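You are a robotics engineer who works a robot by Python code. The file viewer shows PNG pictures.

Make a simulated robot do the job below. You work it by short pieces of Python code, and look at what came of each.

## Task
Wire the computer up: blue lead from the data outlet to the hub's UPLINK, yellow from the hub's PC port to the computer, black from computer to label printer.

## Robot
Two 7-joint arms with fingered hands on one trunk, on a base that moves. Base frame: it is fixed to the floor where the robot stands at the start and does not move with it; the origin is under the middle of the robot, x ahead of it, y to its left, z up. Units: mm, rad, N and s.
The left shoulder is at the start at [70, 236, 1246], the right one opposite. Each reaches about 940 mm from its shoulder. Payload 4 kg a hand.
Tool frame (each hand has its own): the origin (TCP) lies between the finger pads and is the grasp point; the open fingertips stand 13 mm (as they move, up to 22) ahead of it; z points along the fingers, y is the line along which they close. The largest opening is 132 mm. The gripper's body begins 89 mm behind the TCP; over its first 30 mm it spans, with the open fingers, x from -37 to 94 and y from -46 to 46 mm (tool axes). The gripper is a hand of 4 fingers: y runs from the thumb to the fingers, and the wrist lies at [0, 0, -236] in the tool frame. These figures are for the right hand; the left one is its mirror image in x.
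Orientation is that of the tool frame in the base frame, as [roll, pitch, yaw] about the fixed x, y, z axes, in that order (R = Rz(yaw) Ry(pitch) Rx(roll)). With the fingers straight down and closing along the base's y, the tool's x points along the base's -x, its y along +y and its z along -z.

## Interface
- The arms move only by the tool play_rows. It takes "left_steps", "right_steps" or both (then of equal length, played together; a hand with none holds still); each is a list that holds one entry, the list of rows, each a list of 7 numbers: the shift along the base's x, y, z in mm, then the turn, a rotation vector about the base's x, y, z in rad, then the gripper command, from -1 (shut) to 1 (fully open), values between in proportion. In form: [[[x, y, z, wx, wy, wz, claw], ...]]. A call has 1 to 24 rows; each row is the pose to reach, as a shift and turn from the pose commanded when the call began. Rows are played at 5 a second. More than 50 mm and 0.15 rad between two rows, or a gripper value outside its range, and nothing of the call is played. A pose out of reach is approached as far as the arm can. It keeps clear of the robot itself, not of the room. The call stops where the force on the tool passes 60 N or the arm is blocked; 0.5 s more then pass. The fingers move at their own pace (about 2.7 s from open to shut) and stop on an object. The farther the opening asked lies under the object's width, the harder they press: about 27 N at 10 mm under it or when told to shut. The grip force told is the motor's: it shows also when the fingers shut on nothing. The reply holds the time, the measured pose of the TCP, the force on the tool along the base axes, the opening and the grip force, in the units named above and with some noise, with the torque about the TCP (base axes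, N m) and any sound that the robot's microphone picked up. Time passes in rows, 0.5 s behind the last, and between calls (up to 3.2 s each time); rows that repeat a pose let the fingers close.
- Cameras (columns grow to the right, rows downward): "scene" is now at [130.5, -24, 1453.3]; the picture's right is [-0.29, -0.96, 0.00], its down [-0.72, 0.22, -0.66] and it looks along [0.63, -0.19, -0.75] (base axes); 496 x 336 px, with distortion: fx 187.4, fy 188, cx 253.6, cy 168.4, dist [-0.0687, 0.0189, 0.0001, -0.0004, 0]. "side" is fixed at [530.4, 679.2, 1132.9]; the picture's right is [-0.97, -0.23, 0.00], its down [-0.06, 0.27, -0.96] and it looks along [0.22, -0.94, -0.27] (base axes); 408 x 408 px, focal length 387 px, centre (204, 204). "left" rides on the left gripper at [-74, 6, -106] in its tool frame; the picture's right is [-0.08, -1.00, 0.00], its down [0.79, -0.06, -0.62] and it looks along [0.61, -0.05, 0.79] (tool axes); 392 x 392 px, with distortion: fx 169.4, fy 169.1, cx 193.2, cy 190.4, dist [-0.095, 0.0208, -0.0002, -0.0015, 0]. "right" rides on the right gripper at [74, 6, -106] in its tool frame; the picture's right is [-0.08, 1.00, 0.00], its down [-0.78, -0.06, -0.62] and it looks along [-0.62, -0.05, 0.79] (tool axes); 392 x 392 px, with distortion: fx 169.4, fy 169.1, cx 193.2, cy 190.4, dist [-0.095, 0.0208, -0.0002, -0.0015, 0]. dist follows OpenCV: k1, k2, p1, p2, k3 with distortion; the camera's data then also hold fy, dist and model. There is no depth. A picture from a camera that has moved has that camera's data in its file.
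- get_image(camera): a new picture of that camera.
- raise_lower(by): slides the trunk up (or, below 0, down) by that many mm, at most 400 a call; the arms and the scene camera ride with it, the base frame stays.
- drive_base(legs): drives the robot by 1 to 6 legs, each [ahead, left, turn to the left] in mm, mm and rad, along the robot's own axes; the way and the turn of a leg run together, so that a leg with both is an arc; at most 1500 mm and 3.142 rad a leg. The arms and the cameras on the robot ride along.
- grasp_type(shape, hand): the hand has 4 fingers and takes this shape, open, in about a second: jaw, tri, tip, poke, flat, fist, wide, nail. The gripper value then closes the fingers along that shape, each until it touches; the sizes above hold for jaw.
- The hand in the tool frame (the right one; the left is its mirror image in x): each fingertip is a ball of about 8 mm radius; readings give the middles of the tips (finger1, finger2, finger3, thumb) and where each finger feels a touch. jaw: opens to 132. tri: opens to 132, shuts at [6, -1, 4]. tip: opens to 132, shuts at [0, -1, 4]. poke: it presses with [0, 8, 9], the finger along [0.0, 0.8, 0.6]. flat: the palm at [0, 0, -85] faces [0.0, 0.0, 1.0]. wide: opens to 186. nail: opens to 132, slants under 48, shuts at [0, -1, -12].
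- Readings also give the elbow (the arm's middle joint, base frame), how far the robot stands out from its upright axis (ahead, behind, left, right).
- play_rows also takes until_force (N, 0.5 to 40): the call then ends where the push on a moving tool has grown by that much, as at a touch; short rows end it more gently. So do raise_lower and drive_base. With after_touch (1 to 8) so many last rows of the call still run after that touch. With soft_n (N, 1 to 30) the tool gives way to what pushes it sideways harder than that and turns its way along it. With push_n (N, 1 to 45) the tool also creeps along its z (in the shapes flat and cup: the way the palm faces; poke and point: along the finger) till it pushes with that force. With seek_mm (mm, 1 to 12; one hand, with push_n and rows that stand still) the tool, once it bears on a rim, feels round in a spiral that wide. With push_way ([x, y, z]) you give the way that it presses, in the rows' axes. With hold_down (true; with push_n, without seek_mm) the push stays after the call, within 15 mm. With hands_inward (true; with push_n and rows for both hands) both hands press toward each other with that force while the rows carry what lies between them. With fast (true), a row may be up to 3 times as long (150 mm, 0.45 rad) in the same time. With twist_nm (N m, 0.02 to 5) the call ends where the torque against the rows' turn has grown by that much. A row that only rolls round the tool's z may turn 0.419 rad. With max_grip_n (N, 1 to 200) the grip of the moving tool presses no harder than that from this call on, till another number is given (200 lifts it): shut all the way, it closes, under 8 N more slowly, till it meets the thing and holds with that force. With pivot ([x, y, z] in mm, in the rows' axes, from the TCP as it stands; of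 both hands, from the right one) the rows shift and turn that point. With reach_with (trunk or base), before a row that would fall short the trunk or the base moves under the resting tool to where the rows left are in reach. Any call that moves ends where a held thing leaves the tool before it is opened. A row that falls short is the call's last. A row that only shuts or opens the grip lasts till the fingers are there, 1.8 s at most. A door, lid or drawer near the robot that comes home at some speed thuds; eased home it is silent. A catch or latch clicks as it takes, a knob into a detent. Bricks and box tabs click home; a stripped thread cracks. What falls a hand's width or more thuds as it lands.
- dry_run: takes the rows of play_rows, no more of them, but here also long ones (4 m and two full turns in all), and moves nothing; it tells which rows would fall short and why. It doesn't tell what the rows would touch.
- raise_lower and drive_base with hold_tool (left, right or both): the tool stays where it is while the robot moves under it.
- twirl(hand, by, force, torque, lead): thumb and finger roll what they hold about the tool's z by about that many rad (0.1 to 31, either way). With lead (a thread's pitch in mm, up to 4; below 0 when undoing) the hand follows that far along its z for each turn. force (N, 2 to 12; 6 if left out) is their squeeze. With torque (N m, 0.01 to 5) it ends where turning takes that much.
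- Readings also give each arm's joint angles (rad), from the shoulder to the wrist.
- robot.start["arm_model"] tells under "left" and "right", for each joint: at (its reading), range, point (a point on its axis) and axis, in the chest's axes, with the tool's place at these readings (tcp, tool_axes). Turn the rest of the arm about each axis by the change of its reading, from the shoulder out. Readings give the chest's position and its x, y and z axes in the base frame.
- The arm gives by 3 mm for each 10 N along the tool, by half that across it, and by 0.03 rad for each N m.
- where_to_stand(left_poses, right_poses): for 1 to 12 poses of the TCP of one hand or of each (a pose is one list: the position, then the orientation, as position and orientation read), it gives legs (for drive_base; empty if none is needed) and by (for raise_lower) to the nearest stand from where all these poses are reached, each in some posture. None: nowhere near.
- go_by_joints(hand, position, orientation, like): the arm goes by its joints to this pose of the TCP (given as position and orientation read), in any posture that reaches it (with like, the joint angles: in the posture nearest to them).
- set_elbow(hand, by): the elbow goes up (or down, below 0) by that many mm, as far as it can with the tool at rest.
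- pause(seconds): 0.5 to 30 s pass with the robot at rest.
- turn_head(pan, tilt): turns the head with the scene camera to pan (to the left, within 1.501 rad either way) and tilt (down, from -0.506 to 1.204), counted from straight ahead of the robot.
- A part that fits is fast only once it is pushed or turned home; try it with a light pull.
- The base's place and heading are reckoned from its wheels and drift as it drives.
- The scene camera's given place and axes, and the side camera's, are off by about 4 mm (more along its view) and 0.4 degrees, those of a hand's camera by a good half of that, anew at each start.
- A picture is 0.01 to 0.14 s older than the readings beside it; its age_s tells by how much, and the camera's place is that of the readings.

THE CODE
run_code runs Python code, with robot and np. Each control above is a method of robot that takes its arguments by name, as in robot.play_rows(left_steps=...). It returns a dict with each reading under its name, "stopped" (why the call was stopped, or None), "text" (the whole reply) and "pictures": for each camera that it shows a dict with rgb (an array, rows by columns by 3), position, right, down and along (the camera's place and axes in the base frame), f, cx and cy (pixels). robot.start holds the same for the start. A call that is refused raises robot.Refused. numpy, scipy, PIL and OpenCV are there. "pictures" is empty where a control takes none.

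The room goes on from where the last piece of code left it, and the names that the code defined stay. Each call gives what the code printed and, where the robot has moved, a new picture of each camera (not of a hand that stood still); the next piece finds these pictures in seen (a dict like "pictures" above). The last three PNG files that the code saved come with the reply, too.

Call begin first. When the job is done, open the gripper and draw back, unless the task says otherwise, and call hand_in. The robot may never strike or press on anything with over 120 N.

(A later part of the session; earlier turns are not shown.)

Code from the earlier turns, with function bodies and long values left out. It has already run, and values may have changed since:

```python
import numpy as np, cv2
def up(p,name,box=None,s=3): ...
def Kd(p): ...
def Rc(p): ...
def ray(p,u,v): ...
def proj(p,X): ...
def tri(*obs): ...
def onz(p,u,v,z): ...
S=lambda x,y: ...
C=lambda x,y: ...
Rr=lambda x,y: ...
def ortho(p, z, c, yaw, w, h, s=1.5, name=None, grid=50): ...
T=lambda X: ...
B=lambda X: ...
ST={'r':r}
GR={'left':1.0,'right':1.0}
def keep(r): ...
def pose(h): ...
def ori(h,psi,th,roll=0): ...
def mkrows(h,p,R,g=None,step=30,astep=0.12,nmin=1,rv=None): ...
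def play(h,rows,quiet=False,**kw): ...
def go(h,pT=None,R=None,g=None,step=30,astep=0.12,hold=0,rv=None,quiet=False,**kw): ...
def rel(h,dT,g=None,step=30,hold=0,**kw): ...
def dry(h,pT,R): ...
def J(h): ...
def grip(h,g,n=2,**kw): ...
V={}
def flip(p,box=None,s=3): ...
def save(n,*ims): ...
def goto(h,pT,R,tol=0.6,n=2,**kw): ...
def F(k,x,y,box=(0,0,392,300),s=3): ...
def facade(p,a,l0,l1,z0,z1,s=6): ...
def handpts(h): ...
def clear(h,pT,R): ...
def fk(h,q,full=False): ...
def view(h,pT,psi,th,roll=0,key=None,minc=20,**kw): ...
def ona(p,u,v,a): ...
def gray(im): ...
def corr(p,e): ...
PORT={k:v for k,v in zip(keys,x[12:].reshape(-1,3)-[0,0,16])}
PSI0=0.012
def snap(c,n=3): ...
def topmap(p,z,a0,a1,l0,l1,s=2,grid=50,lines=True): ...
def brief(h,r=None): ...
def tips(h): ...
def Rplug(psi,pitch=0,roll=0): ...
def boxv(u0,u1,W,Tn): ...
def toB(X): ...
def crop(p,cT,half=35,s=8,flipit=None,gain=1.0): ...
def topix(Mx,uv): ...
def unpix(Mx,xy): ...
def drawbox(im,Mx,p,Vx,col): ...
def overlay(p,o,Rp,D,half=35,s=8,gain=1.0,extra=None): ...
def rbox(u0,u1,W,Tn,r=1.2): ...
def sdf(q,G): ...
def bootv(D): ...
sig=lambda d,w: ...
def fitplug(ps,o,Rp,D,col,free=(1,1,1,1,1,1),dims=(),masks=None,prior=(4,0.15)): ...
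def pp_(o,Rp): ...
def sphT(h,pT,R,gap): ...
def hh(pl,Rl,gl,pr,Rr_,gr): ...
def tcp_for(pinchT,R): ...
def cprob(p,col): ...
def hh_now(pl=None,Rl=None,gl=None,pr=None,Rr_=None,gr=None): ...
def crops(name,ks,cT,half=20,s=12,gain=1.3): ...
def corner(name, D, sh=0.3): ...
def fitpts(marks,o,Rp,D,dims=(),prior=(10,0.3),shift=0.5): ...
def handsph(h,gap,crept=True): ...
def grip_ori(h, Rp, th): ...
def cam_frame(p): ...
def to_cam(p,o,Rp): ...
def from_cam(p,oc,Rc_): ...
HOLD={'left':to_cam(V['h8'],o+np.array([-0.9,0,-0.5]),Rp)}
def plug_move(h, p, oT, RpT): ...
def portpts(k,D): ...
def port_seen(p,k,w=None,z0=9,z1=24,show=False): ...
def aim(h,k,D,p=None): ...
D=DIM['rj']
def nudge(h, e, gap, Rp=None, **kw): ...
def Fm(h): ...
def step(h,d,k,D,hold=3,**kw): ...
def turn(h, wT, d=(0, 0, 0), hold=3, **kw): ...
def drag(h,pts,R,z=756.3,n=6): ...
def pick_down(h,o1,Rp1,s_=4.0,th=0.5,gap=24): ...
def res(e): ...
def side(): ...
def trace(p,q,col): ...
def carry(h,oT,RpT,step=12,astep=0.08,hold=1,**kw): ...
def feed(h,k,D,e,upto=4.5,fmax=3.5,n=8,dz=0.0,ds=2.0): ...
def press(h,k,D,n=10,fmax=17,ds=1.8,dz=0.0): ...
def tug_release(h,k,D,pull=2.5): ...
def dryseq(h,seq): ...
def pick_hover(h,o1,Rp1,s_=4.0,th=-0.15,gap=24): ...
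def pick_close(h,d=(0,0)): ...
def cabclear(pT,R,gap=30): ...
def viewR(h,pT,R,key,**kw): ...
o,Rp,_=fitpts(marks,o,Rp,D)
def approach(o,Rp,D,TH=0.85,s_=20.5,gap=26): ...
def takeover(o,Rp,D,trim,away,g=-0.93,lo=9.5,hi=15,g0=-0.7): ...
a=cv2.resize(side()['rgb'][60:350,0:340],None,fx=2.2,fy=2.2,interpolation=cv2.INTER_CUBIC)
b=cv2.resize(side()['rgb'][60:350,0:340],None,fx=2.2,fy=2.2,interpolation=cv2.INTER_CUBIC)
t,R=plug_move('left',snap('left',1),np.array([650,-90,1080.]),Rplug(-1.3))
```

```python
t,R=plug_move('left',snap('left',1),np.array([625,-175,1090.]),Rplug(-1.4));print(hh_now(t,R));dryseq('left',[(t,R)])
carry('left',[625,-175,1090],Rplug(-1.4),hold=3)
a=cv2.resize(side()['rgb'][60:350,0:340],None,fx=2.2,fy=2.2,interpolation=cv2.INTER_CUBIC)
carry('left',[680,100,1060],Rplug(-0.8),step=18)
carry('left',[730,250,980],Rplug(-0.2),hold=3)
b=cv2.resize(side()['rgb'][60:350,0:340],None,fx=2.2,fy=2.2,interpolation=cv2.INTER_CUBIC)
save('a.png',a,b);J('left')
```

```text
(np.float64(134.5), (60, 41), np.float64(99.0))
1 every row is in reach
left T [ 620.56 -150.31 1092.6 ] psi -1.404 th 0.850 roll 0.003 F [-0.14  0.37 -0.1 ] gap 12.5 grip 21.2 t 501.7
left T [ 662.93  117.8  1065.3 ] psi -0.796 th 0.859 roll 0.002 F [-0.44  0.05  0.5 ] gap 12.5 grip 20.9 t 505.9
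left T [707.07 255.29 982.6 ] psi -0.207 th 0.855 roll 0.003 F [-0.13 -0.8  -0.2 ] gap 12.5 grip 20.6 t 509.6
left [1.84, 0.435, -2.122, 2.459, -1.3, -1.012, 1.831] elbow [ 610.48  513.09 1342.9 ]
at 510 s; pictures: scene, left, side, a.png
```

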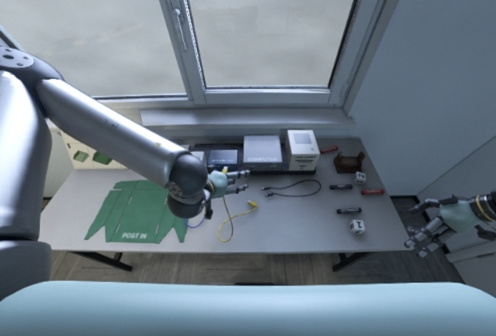

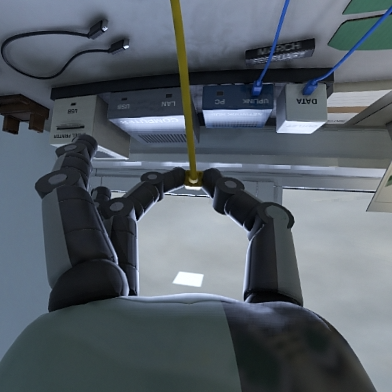

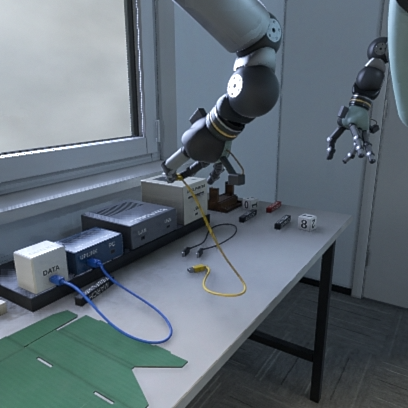

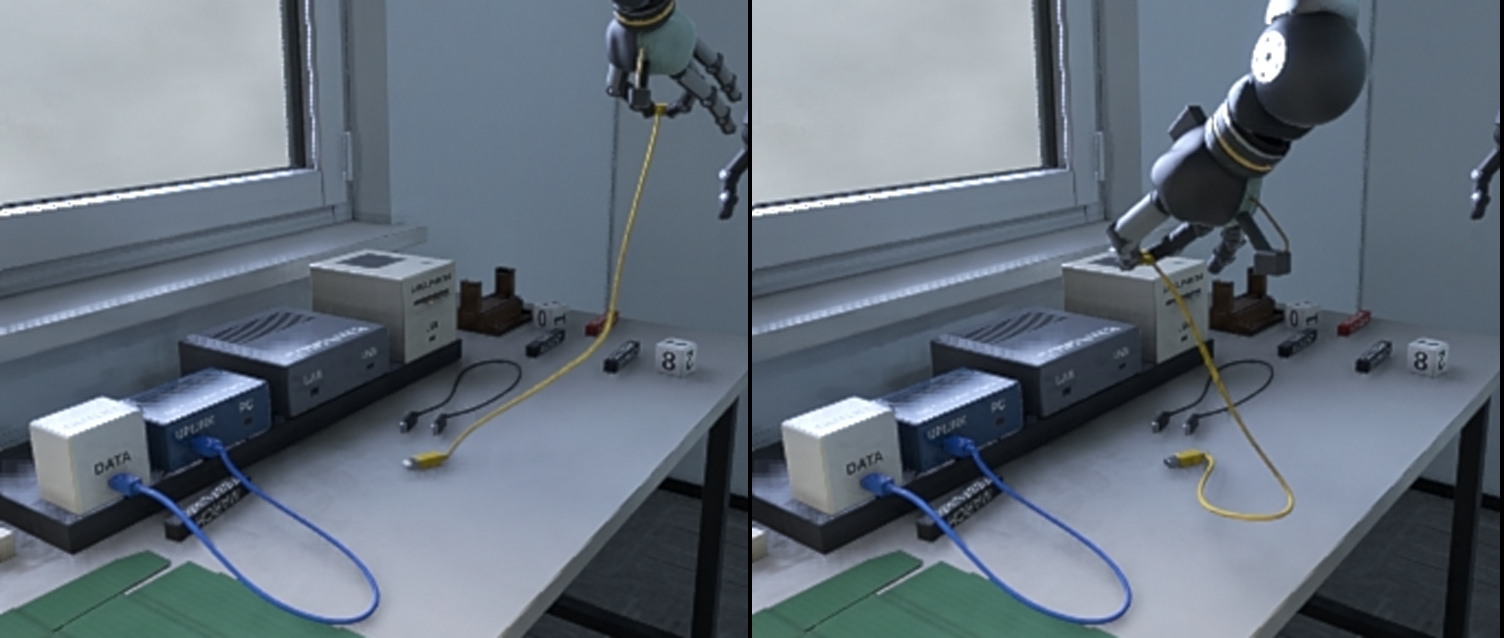

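```python
carry('left',[800,268,870],Rplug(0.0))
carry('left',PORT['pc']+[-45,0,10],Rplug(PSI0),hold=1)
carry('left',PORT['pc']+[-12.5-12,-0.2,0],Rplug(PSI0),step=4,hold=3,until_force=3);J('left')
e,p,o,Rp,Ps=aim('left','pc',D);V['n2']=p
crops('b.png',['n2'],o-Rp[:,0]*15,25,16,gain=1.5)
save('a.png',overlay(p,o,Rp,D,35,12,gain=1.5,extra=portpts('pc',D)+Ps-PORT['pc'])[0])
```

```text
left T [773.56 270.17 874.2 ] psi 0.004 th 0.860 roll 0.002 F [-0.17  0.47  0.1 ] gap 12.5 grip 20.8 t 512.2
left T [815.61 264.72 802.9 ] psi 0.013 th 0.860 roll 0.004 F [-0.82 -0.09  0.5 ] gap 12.5 grip 20.5 t 514.3
left T [836.63 267.33 793.4 ] psi 0.009 th 0.863 roll 0.003 F [ 0.39 -0.18 -0.1 ] gap 12.5 grip 20.3 t 516.2
left [1.414, 0.41, -2.262, 1.721, -0.396, -1.045, 0.99] elbow [ 613.5   507.28 1206.  ]
tip-port [-10.74   1.28   0.92] match 0.97 shift [ 0.37 -0.31] psi 0.002 pitch 0.005 roll 0.001
at 516 s; pictures: scene, left, side, b.png, a.png
```

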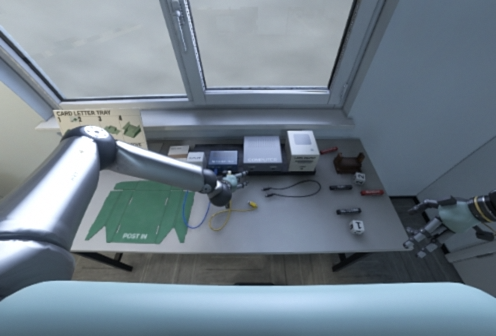

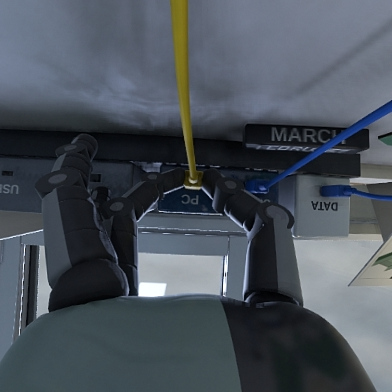

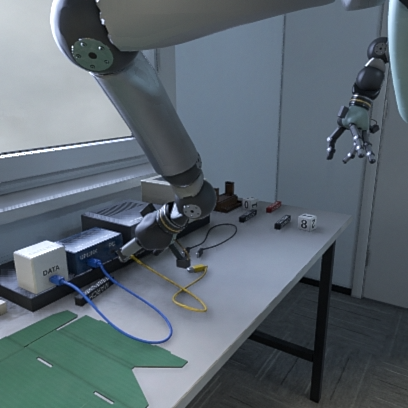

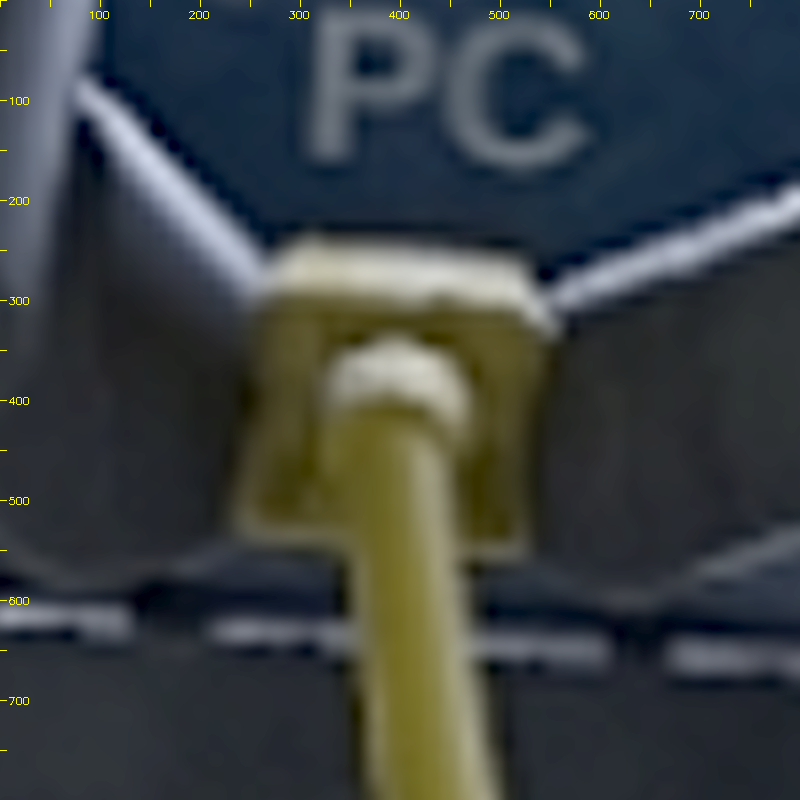

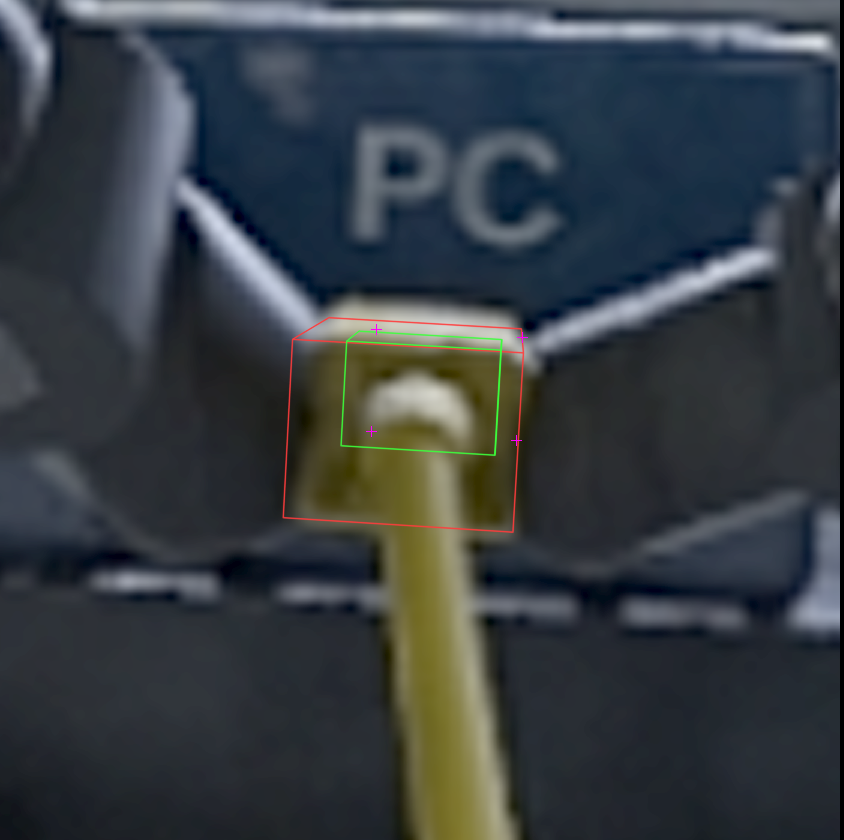

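```python
marks={'n2':dict(rtl=(248,293),rtr=(552,315),rbl=(232,543),rbr=(532,562),ftl=(293,240),ftr=(532,258))}
o2,Rp2,_=fitpts(marks,o,Rp,D,prior=([0.7,3,3],0.08),shift=0.01);pp_(o2,Rp2);pp_(o,Rp)
HOLD['left']=to_cam(V['n2'],o2,Rp2)
e,p,o,Rp,Ps=aim('left','pc',D,V['n2'])
nudge('left',e,5,Rp)
e,p,o,Rp,Ps=aim('left','pc',D)
e,p,o,Rp,Ps=feed('left','pc',D,e,upto=6,fmax=4,dz=0.3)
save('a.png',overlay(p,o,Rp,D,35,12,gain=1.5,extra=portpts('pc',D)+Ps-PORT['pc'])[0])
```

```text
rms px 0.51 shifts [0. 0.] sd [0.84 0.36 0.27] [1.28 1.1  0.95]
plug o [861.19 267.85 792.01] psi 0.032 pitch 0.072 roll 0.016
plug o [861.6  268.09 790.45] psi 0.014 pitch 0.005 roll 0.001
tip-port [-11.2    1.27   3.32] match 0.97 shift [ 0.37 -0.31] psi 0.020 pitch 0.072 roll 0.016
left T [841.25 268.95 792.  ] psi -0.013 th 0.783 roll -0.015 F [-0.19 -0.07  0.6 ] gap 12.5 grip 21.0 t 517.3
tip-port [-6.67  0.61 -0.75] match 0.96 shift [-1.12 -1.18] psi -0.003 pitch -0.008 roll 0.000
TCP [844.05 267.75 791.9 ] F [0.11 0.02 0.03] tq [ 0.03 -0.01  0.01] touch [None, [-0.2, 7.6, 4.1], None, [0.6, -7.8, 3.2]] grip 20.8 
tip-port [-5.18 -0.3  -0.59] match 0.96 shift [ 0.54 -0.13] psi -0.006 pitch -0.006 roll -0.001
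TCP [846.72 267.46 793.1 ] F [-0.26 -0.18 -0.33] tq [0.01 0.03 0.  ] touch [None, [0.8, 8.4, 3.8], None, [-0.9, -6.8, 2.7]] grip 21.2 
tip-port [-2.31 -0.05  0.2 ] match 0.97 shift [ 1.25 -0.38] psi -0.006 pitch -0.005 roll -0.002
TCP [848.35 266.79 793.3 ] F [-0.29 -0.15 -0.27] tq [ 0.02 -0.    0.  ] touch [None, [0.0, 7.9, 4.0], None, [0.2, -7.5, 3.0]] grip 20.7 
tip-port [-0.7  -0.04  0.35] match 0.96 shift [-0.23 -0.93] psi -0.005 pitch -0.007 roll -0.001
TCP [850.05 265.4  792.6 ] F [ 0.13 -0.03  0.04] tq [-0.    0.01  0.  ] touch [None, [-0.4, 8.0, 4.2], None, [0.3, -6.5, 2.6]] grip 21.3 
tip-port [ 1.12 -1.    0.56] match 0.95 shift [ 0.22 -0.67] psi -0.006 pitch -0.007 roll -0.001
TCP [852.27 268.04 791.7 ] F [-1.37 -0.23  0.02] tq [-0.02 -0.02  0.  ] touch [None, [0.6, 8.8, 4.3], None, [0.0, -7.1, 2.5]] grip 21.0 
tip-port [3.45 0.04 0.16] match 0.96 shift [-0.05 -1.15] psi -0.004 pitch -0.007 roll 0.000
TCP [852.91 267.74 794.4 ] F [-2.56 -0.85 -0.05] tq [-0.04 -0.05 -0.04] touch [None, [0.2, 8.3, 4.4], None, [-0.5, -6.6, 2.8]] grip 21.5 
tip-port [ 3.89 -0.07  0.49] match 0.95 shift [-0.21 -1.43] psi -0.005 pitch -0.007 roll 0.001
TCP [854.65 267.65 792.4 ] F [-3.99 -0.66  0.32] tq [ 0.01 -0.02 -0.02] touch [None, [-0.1, 7.7, 4.7], None, [-0.2, -7.4, 3.4]] grip 21.5 
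tip-port [5.25 0.11 0.01] match 0.96 shift [ 0.44 -0.92] psi -0.008 pitch -0.010 roll -0.000
TCP [856.63 268.92 792.1 ] F [-3.08 -0.47  0.25] tq [ 0.01 -0.04 -0.02] touch [None, [0.1, 8.1, 3.4], None, [-0.3, -7.2, 2.7]] grip 21.4 
tip-port [ 7.95 -0.12  0.26] match 0.95 shift [-0.03 -1.  ] psi -0.006 pitch -0.007 roll 0.000
at 525 s; pictures: scene, left, side, a.png
```

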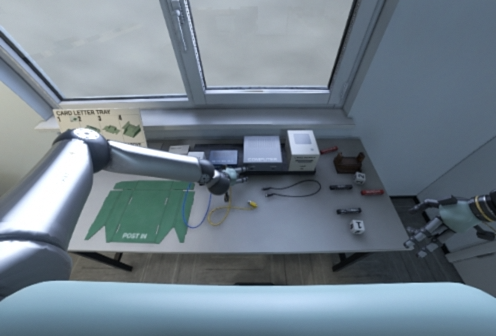

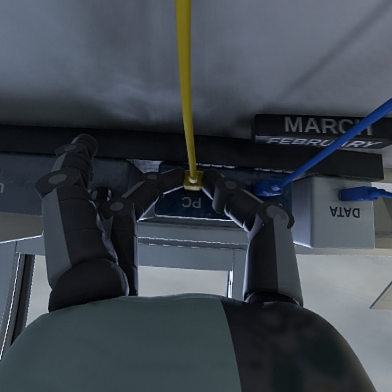

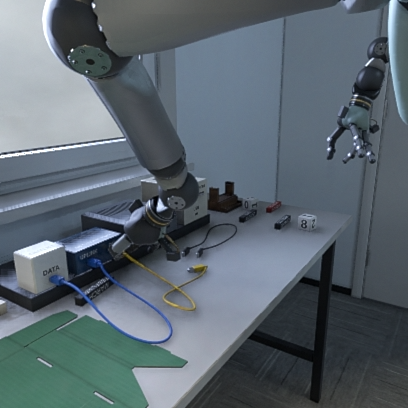

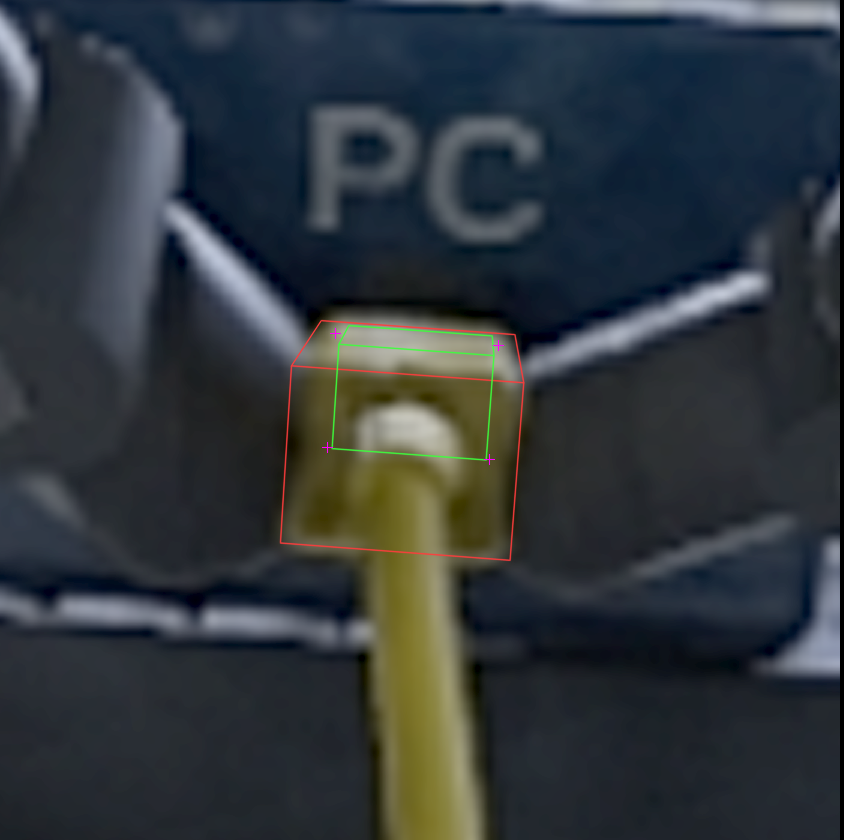

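```python
e,p,o,Rp,Ps=press('left','pc',D,n=11,fmax=18,dz=0.1)
snapped='snap' in ST['r']['text'];print('snapped',snapped)
def leave(k,key):
    r=grip('left',-0.6,4)
    r=rel('left',[-14,0,16],step=5,until_force=6)
    r=rel('left',[-10,0,30],step=10,hold=1)
    view('left',[840,PORT[k][1],845],0,0.2,key=key,minc=5,g=-0.2)
    save('a.png',overlay(V[key],PORT[k]+[-0.5,0,0],Rplug(PSI0),D,35,12,gain=1.5)[0],crop(side(),PORT[k],35,12,gain=1.3)[0])
if snapped:
    ok=tug_release('left','pc',D);print(ok)
    if ok: leave('pc','v3')
```

```text
TCP [857.17 268.05 793.4 ] F [-4.54 -0.63  0.42] tq [ 0.01 -0.03  0.  ] touch [None, [-0.2, 8.4, 4.2], None, [-0.4, -6.5, 2.4]] grip 21.5 
tip-port [9.43 0.04 0.14] match 0.94 shift [ 0.63 -0.52] psi -0.007 pitch -0.009 roll -0.002
TCP [858.52 268.45 792.6 ] F [-6.95 -0.61  0.53] tq [0.   0.   0.01] touch [None, [0.6, 8.5, 4.3], None, [0.5, -7.5, 3.3]] grip 21.2 
tip-port [ 9.26  0.04 -0.03] match 0.95 shift [ 1.56 -0.85] psi -0.007 pitch -0.010 roll -0.001
TCP [860.29 266.55 790.7 ] F [-9.51 -0.54  0.6 ] tq [ 0.   -0.03 -0.03] touch [None, [0.0, 7.9, 4.0], None, [-0.1, -6.3, 3.3]] grip 22.0 
tip-port [10.9  -0.06 -0.62] match 0.94 shift [-0.02  0.28] psi -0.008 pitch -0.010 roll -0.001
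TCP [860.84 266.22 790.4 ] F [-10.95  -0.44   0.72] tq [ 0.02  0.02 -0.03] touch [None, [-0.6, 8.6, 3.9], None, [-0.2, -7.2, 3.2]] grip 22.3 
tip-port [11.33 -0.3  -0.91] match 0.95 shift [-1.12  0.54] psi -0.008 pitch -0.012 roll -0.000
TCP [862.68 267.01 793.3 ] F [-9.54 -0.56  0.84] tq [ 0.01  0.   -0.06] touch [None, [-0.3, 7.7, 4.2], [28.7, 78.6, 9.4], [-0.5, -7.2, 3.5]] grip 22.2 
tip-port [13.19 -0.3  -0.5 ] match 0.95 shift [0.28 0.25] psi -0.009 pitch -0.010 roll 0.001
TCP [862.99 267.34 793.5 ] F [-10.35  -0.4    0.37] tq [ 0.01 -0.03 -0.12] touch [None, [-0.3, 8.2, 4.2], [28.5, 80.6, 9.2], [-0.2, -6.9, 2.3]] grip 21.9 ['heard: snap']
tip-port [14.27 -0.16 -0.38] match 0.96 shift [-0.04 -0.96] psi -0.012 pitch -0.012 roll -0.000
snapped True
TCP [861.04 266.83 792.9 ] F [ 0.08 -2.27 -0.63] tq [-0.02  0.02 -0.11] touch [None, [-0.1, 7.6, 4.4], [28.7, 78.1, 8.6], [0.1, -7.2, 3.2]] grip 22.3 
tip-port [13.57  0.48  0.23] match 0.95 shift [ 0.27 -0.8 ] psi -0.006 pitch -0.006 roll 0.001
TCP [860.85 266.76 793.  ] F [ 1.88 -1.58 -0.9 ] tq [ 0.03 -0.03 -0.12] touch [None, [0.1, 8.1, 3.8], [28.3, 78.0, 9.2], [0.5, -6.4, 4.2]] grip 21.4 
tip-port [13.43  0.44  0.33] match 0.95 shift [ 0.31 -0.79] psi -0.005 pitch -0.006 roll 0.001
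TCP [860.56 266.97 793.4 ] F [ 5.7  -2.54 -1.07] tq [ 0.01  0.   -0.07] touch [None, [-0.6, 7.9, 4.3], None, [0.1, -7.6, 3.0]] grip 21.7 
tip-port [11.45  0.7   0.8 ] match 0.96 shift [-0.34 -0.45] psi -0.008 pitch -0.004 roll 0.001
left T [861.01 266.92 793.3 ] psi -0.015 th 0.782 roll -0.015 F [-1.07 -1.15  0.3 ] gap 12.6 grip 21.7 t 533.4
True
left T [848.66 268.83 809.4 ] psi -0.013 th 0.782 roll -0.015 F [0.12 0.26 0.5 ] gap 24.7 grip 0.0 t 536.9
left T [839.04 268.01 840.5 ] psi -0.013 th 0.782 roll -0.015 F [-0.51  0.23 -0.2 ] gap 24.7 grip 0.0 t 538.2
at 540 s; pictures: scene, left, side, a.png
```

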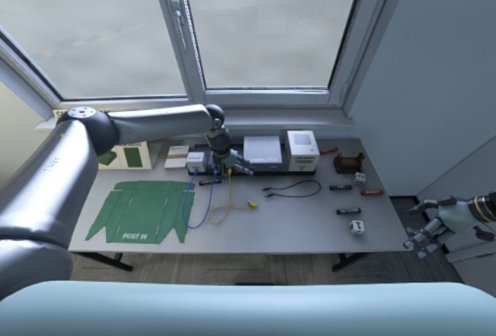

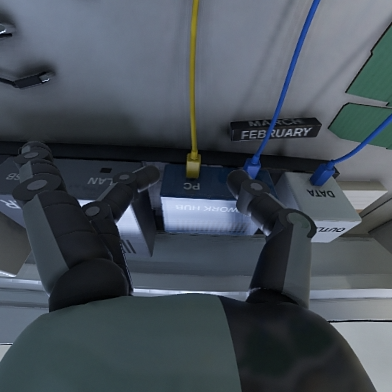

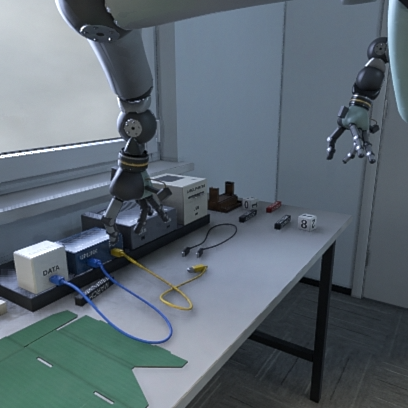

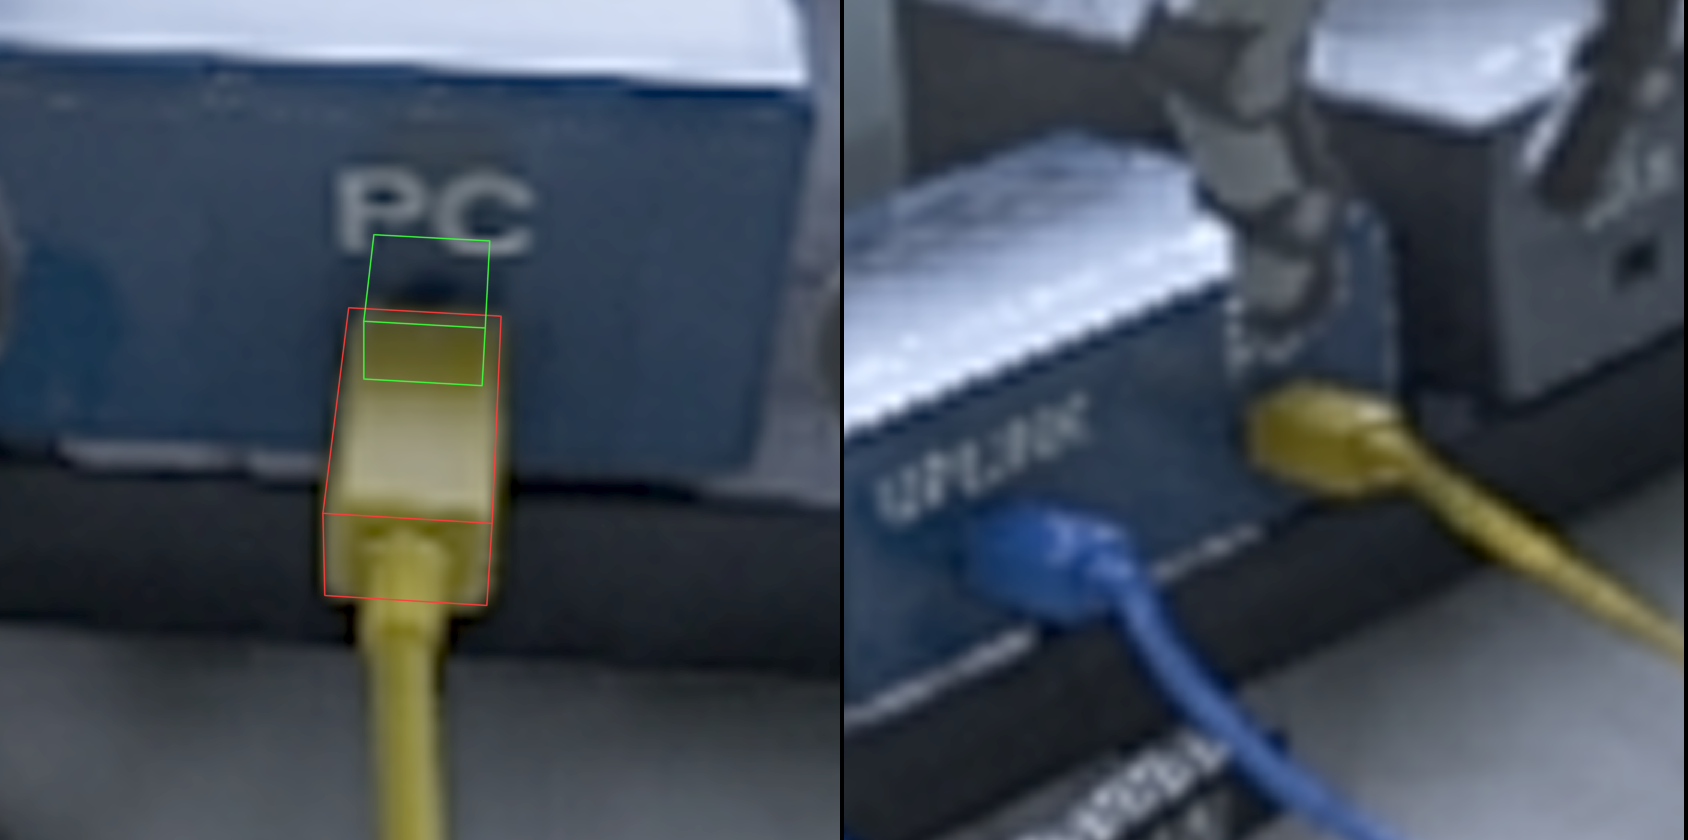

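```python
go('left',[800,260,900],ori('left',-0.3,0.2),quiet=True)
view('left',[730,200,900],-0.6,0.0,key='w1',g=0.6)
save('b.png',topmap(V['w1'],746,540,900,0,420,2.5))
view('left',[740,150,805],-0.9,0.4,key='u1')
view('left',[750,165,805],0.1,0.4,key='u2')
go('left',[700,330,930],ori('left',-0.6,0.5),quiet=True)
crops('a.png',['u1','u2'],np.array([725,150,747.]),50,7)
```

```text
at 550 s; pictures: scene, left, side, b.png, a.png
```

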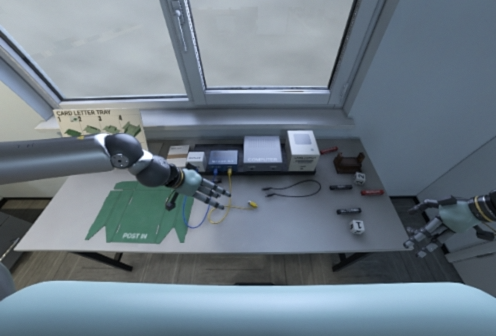

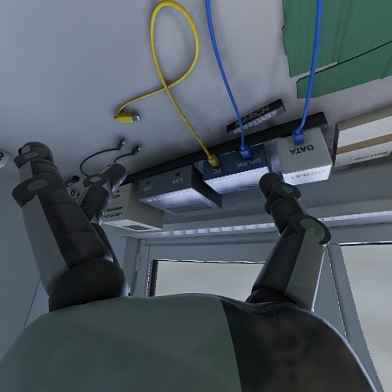

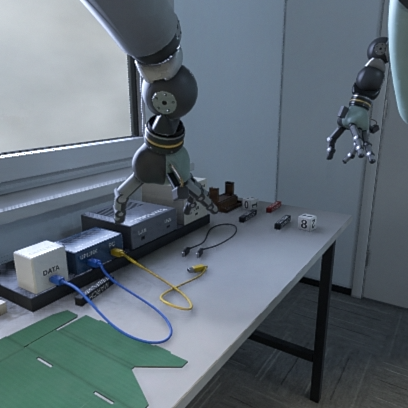

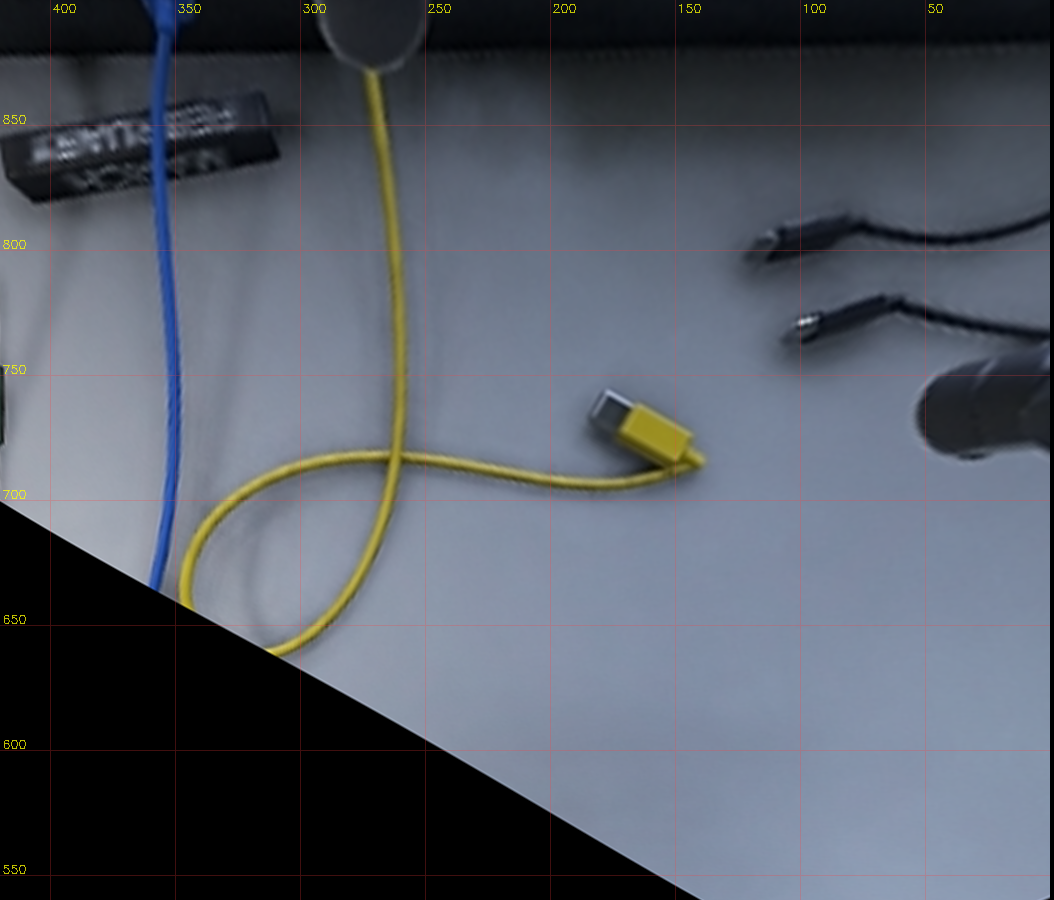

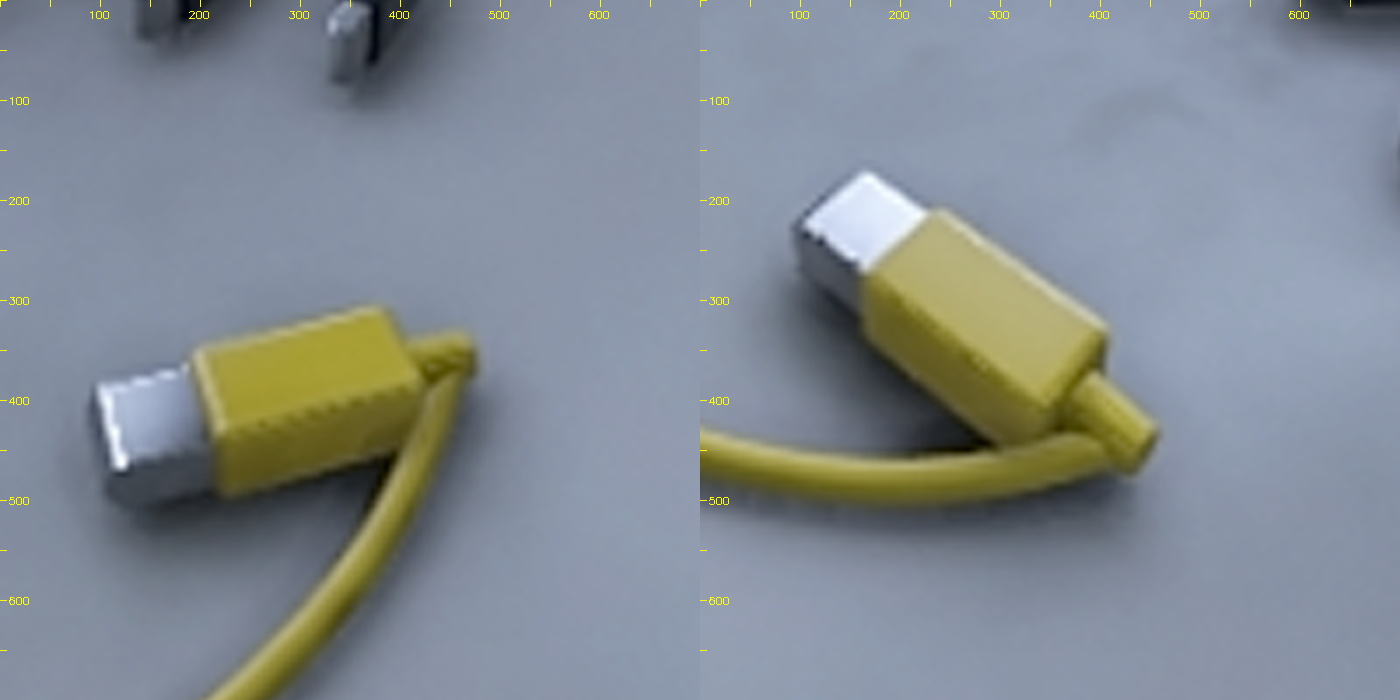

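```python
marks={'u1':dict(ftr=(195,347),ftl=(219,432),rtr=(382,305),rtl=(428,388),fbl=(224,497)),
       'u2':dict(ftr=(236,208),ftl=(166,275),rtr=(409,335),rtl=(345,402),fbl=(163,330),rbl=(315,450))}
oy,Ry_,_=fitpts(marks,[731,168,745.7],Rplug(1.0),D);pp_(oy,Ry_)
save('b.png',*[overlay(V[k],oy,Ry_,D,40,8)[0] for k in ['u1','u2']])
psi=np.arctan2(Ry_[1,0],Ry_[0,0])
for thg in(-0.3,-0.4):
  for roll in (0.08,):
    Rg=ori('right',psi,thg,roll);print(T(Rg.T)[1])
    pin=oy+Ry_[:,0]*7;t=pin+[0,0,3]-T(Rg@[0,0,-11.])
    dryseq('right',[([700,0,900],ori('right',1.0,0)),(t+[0,0,60],Rg),(t,Rg),([750,170,880],ori('right',0,thg)),([750,150,890],ori('right',-1.2,thg))])
    Rp_=Rplug(-1.2);oo=np.array([750,170,890.]);Rg=ori('right',-1.2,thg);Rl=grip_ori('left',Rp_,0.85)
    print(hh(tcp_for(oo-Rp_[:,0]*20,Rl),Rl,15,oo+Rp_[:,0]*7-T(Rg@[0,0,-11.]),Rg,10))
```

```text
rms px 0.87 shifts [-1.44 -0.59 -0.06  0.7 ] sd [0.84 0.9  1.32] [1.77 1.82 1.38]
plug o [732.51 169.07 745.05] psi 1.039 pitch 0.012 roll 0.112
[-0.86  0.51  0.08]
12 right hand would fall short: row 6, 7 (row 6: joint 2 at its end (1 is at the shoulder); short by 22.0 mm and 0.0 rad; another posture of the arm reaches the last pose; with reach_with the robot looks for a place from which the rows are in reach)
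(np.float64(6.5), (0, 16), np.float64(19.9))
[-0.86  0.51  0.08]
12 right hand would fall short: row 5, 6, 7, 8 (row 5: joint 2 at its end (1 is at the shoulder); short by 15.0 mm and 0.035 rad; another posture of the arm reaches the last pose; with reach_with the robot looks for a place from which the rows are in reach)
(np.float64(5.6), (0, 16), np.float64(25.7))
at 550 s; pictures: scene, side, b.png
```

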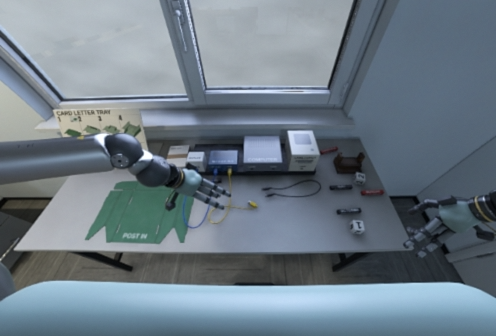

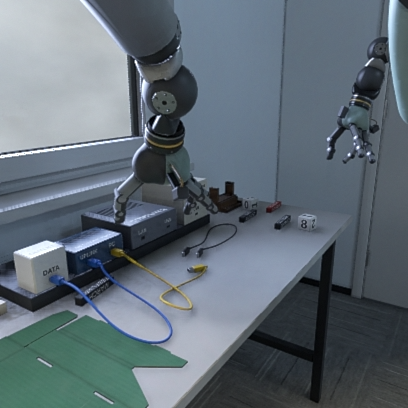

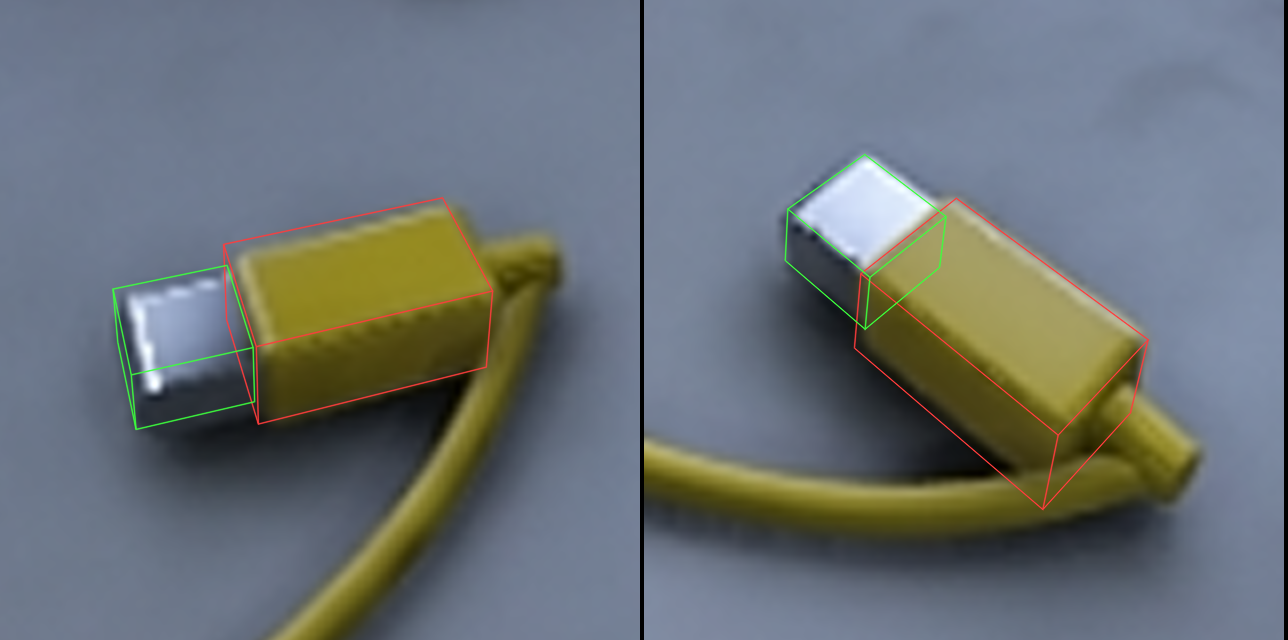

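```python
go('left',[660,520,1050],ori('left',-1.0,0.6),g=-0.3,quiet=True)
go('right',[680,-60,1020],ori('right',1.0,0.1),quiet=True)
r=keep(robot.raise_lower(by=-90));brief('left');brief('right');print(r['chest position'])
keep(robot.grasp_type(shape='nail',hand='right'));GR['right']=1
Rg=ori('right',psi,-0.3,0.08);pin=oy+Ry_[:,0]*7;t=pin+[0,0,3]-T(Rg@[0,0,-11.])
dryseq('right',[(t+[0,0,60],Rg),(t,Rg),([750,170,880],ori('right',0,-0.3)),([750,150,890],ori('right',-1.2,-0.3))]);J('right')
```

```text
left T [659.11 524.08 961.4 ] psi -0.993 th 0.606 roll 0.000 F [ 0.2  -0.25 -1.  ] gap 45.2 grip 0.0 t 557.4
right T [680.98 -59.36 930.4 ] psi 0.999 th 0.099 roll -0.004 F [1.44 0.43 0.1 ] gap 45.9 grip 0.0 t 557.4
[265.7, 66.8, 1186.5]
9 every row is in reach
right [2.082, 0.86, -2.025, 2.155, -1.25, 0.213, 0.269] elbow [ 516.64 -325.26 1295.7 ]
at 558 s; pictures: scene, right, left, side
```

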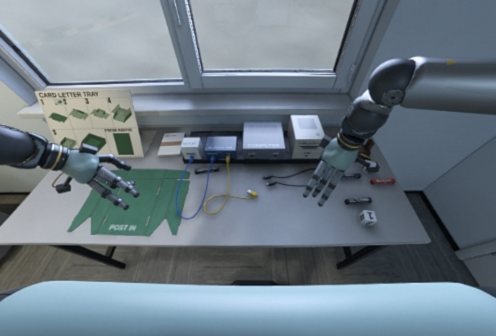

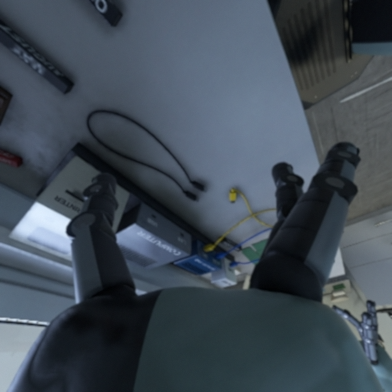

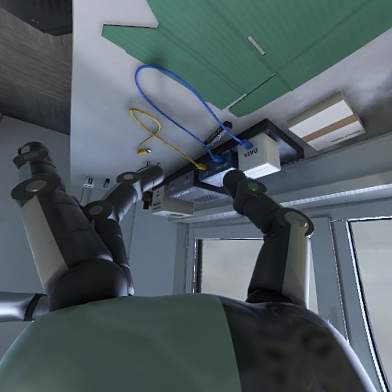

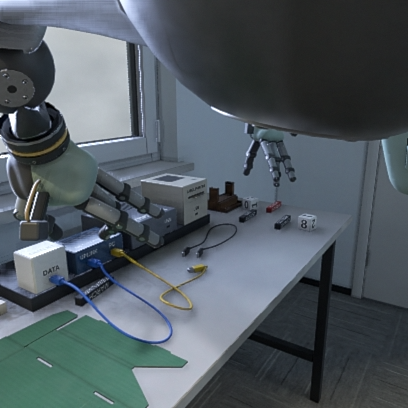

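```python
J('left')
go('right',t+[0,0,70],Rg,g=-0.66,quiet=True)
goto('right',t+[0,0,22],Rg,tol=1.0);J('right');print(tips('right'))
p=snap('right');tp=tips('right')[[1,3]];lo=tp.copy();lo[:,2]=748
save('a.png',overlay(p,oy,Ry_,D,55,7,gain=1.3,extra=np.r_[tp,lo])[0],crop(side(),oy,35,11)[0])
```

```text
left [1.976, 1.695, -1.799, 2.128, -1.208, 0.349, -0.454] elbow [ 284.49  740.4  1175.  ]
right T [732.34 171.22 758.9 ] psi 1.044 th -0.298 roll 0.080 F [ 0.27 -0.43  0.  ] gap 22.3 grip 0.1 t 563.7
right [1.637, -0.281, -2.272, 0.995, -1.267, 0.581, 0.185] elbow [ 617.09   38.69 1187.4 ]
[[636.96 205.73 785.36]
 [718.65 183.04 771.26]
 [658.14 244.38 771.5 ]
 [753.96 163.83 769.37]]
at 564 s; pictures: scene, right, side, a.png
```

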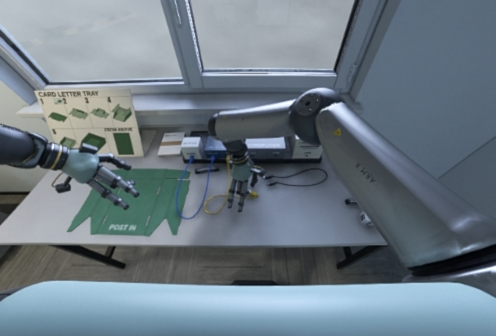

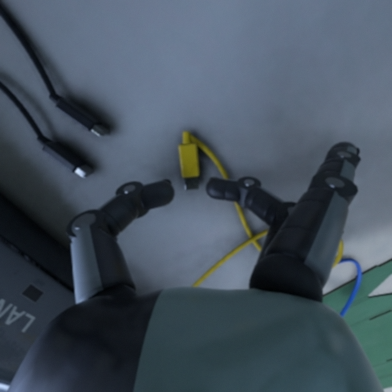

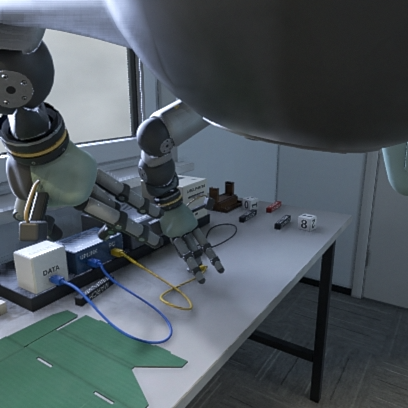

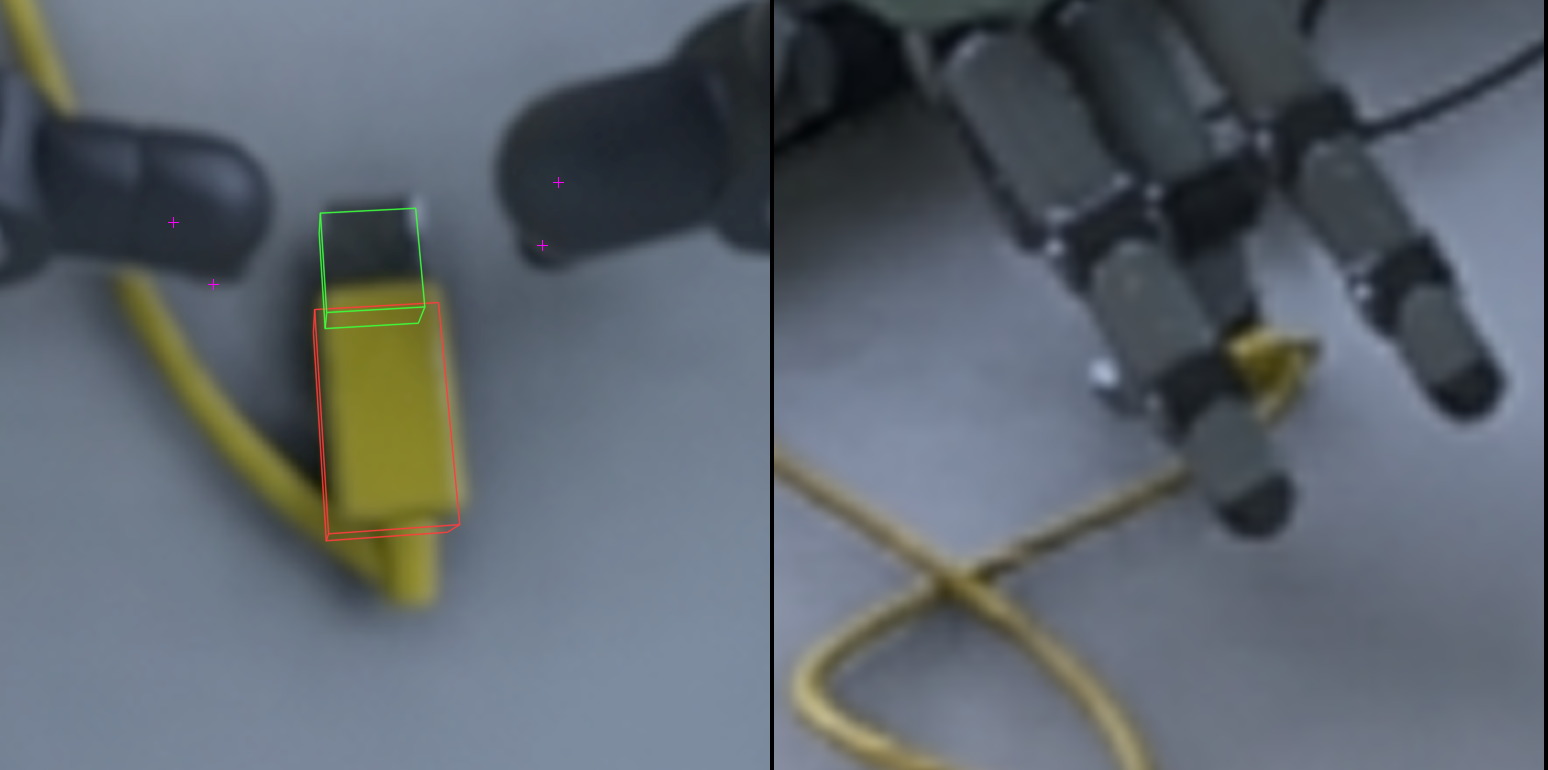

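```python
go('left',[730,480,940],ori('left',-0.6,0.6));J('left');print(hh_now())
rel('right',Ry_[:,1]*2+[0,0,-8],hold=1)
r=rel('right',[0,0,-20],step=2,until_force=3);print(r.get('right_touch'),tips('right'))
r=rel('right',[0,0,-0.8],hold=2);print(r.get('right_touch'))
p=snap('right')
save('a.png',overlay(p,oy,Ry_,D,55,7,gain=1.3)[0],crop(side(),oy,35,11)[0])
```

```text
left T [730.92 478.07 939.9 ] psi -0.597 th 0.603 roll 0.001 F [-0.21 -0.29  0.2 ] gap 45.2 grip 0.0 t 565.6
left [1.89, 1.499, -1.843, 2.211, -0.995, -0.03, 0.113] elbow [ 347.5   734.02 1194.1 ]
(np.float64(134.1), (30, 88), np.float64(99.0))
right T [729.71 173.12 750.8 ] psi 1.045 th -0.300 roll 0.081 F [ 0.12  0.26 -0.1 ] gap 22.3 grip 0.0 t 566.2
right T [730.9  173.35 740.1 ] psi 1.043 th -0.298 roll 0.083 F [ 0.43 -0.59  1.9 ] gap 22.3 grip 0.1 t 568.3
    ["stopped in row 8 (right hand): the force on the tool changed by as much as was asked; the commanded pose now lies on the row's line, as far along as the tool got"]
[None, None, None, [-6.5, -22.9, -3.9]] [[635.62 207.91 766.85]
 [717.26 185.17 752.51]
 [656.8  246.56 752.99]
 [752.54 165.93 750.51]]
right T [730.87 173.45 740.3 ] psi 1.046 th -0.299 roll 0.081 F [ 0.77 -0.35  2.8 ] gap 22.2 grip 0.0 t 569.0
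[None, None, None, [-6.2, -23.4, -4.4]]
at 569 s; pictures: scene, right, left, side, a.png
```

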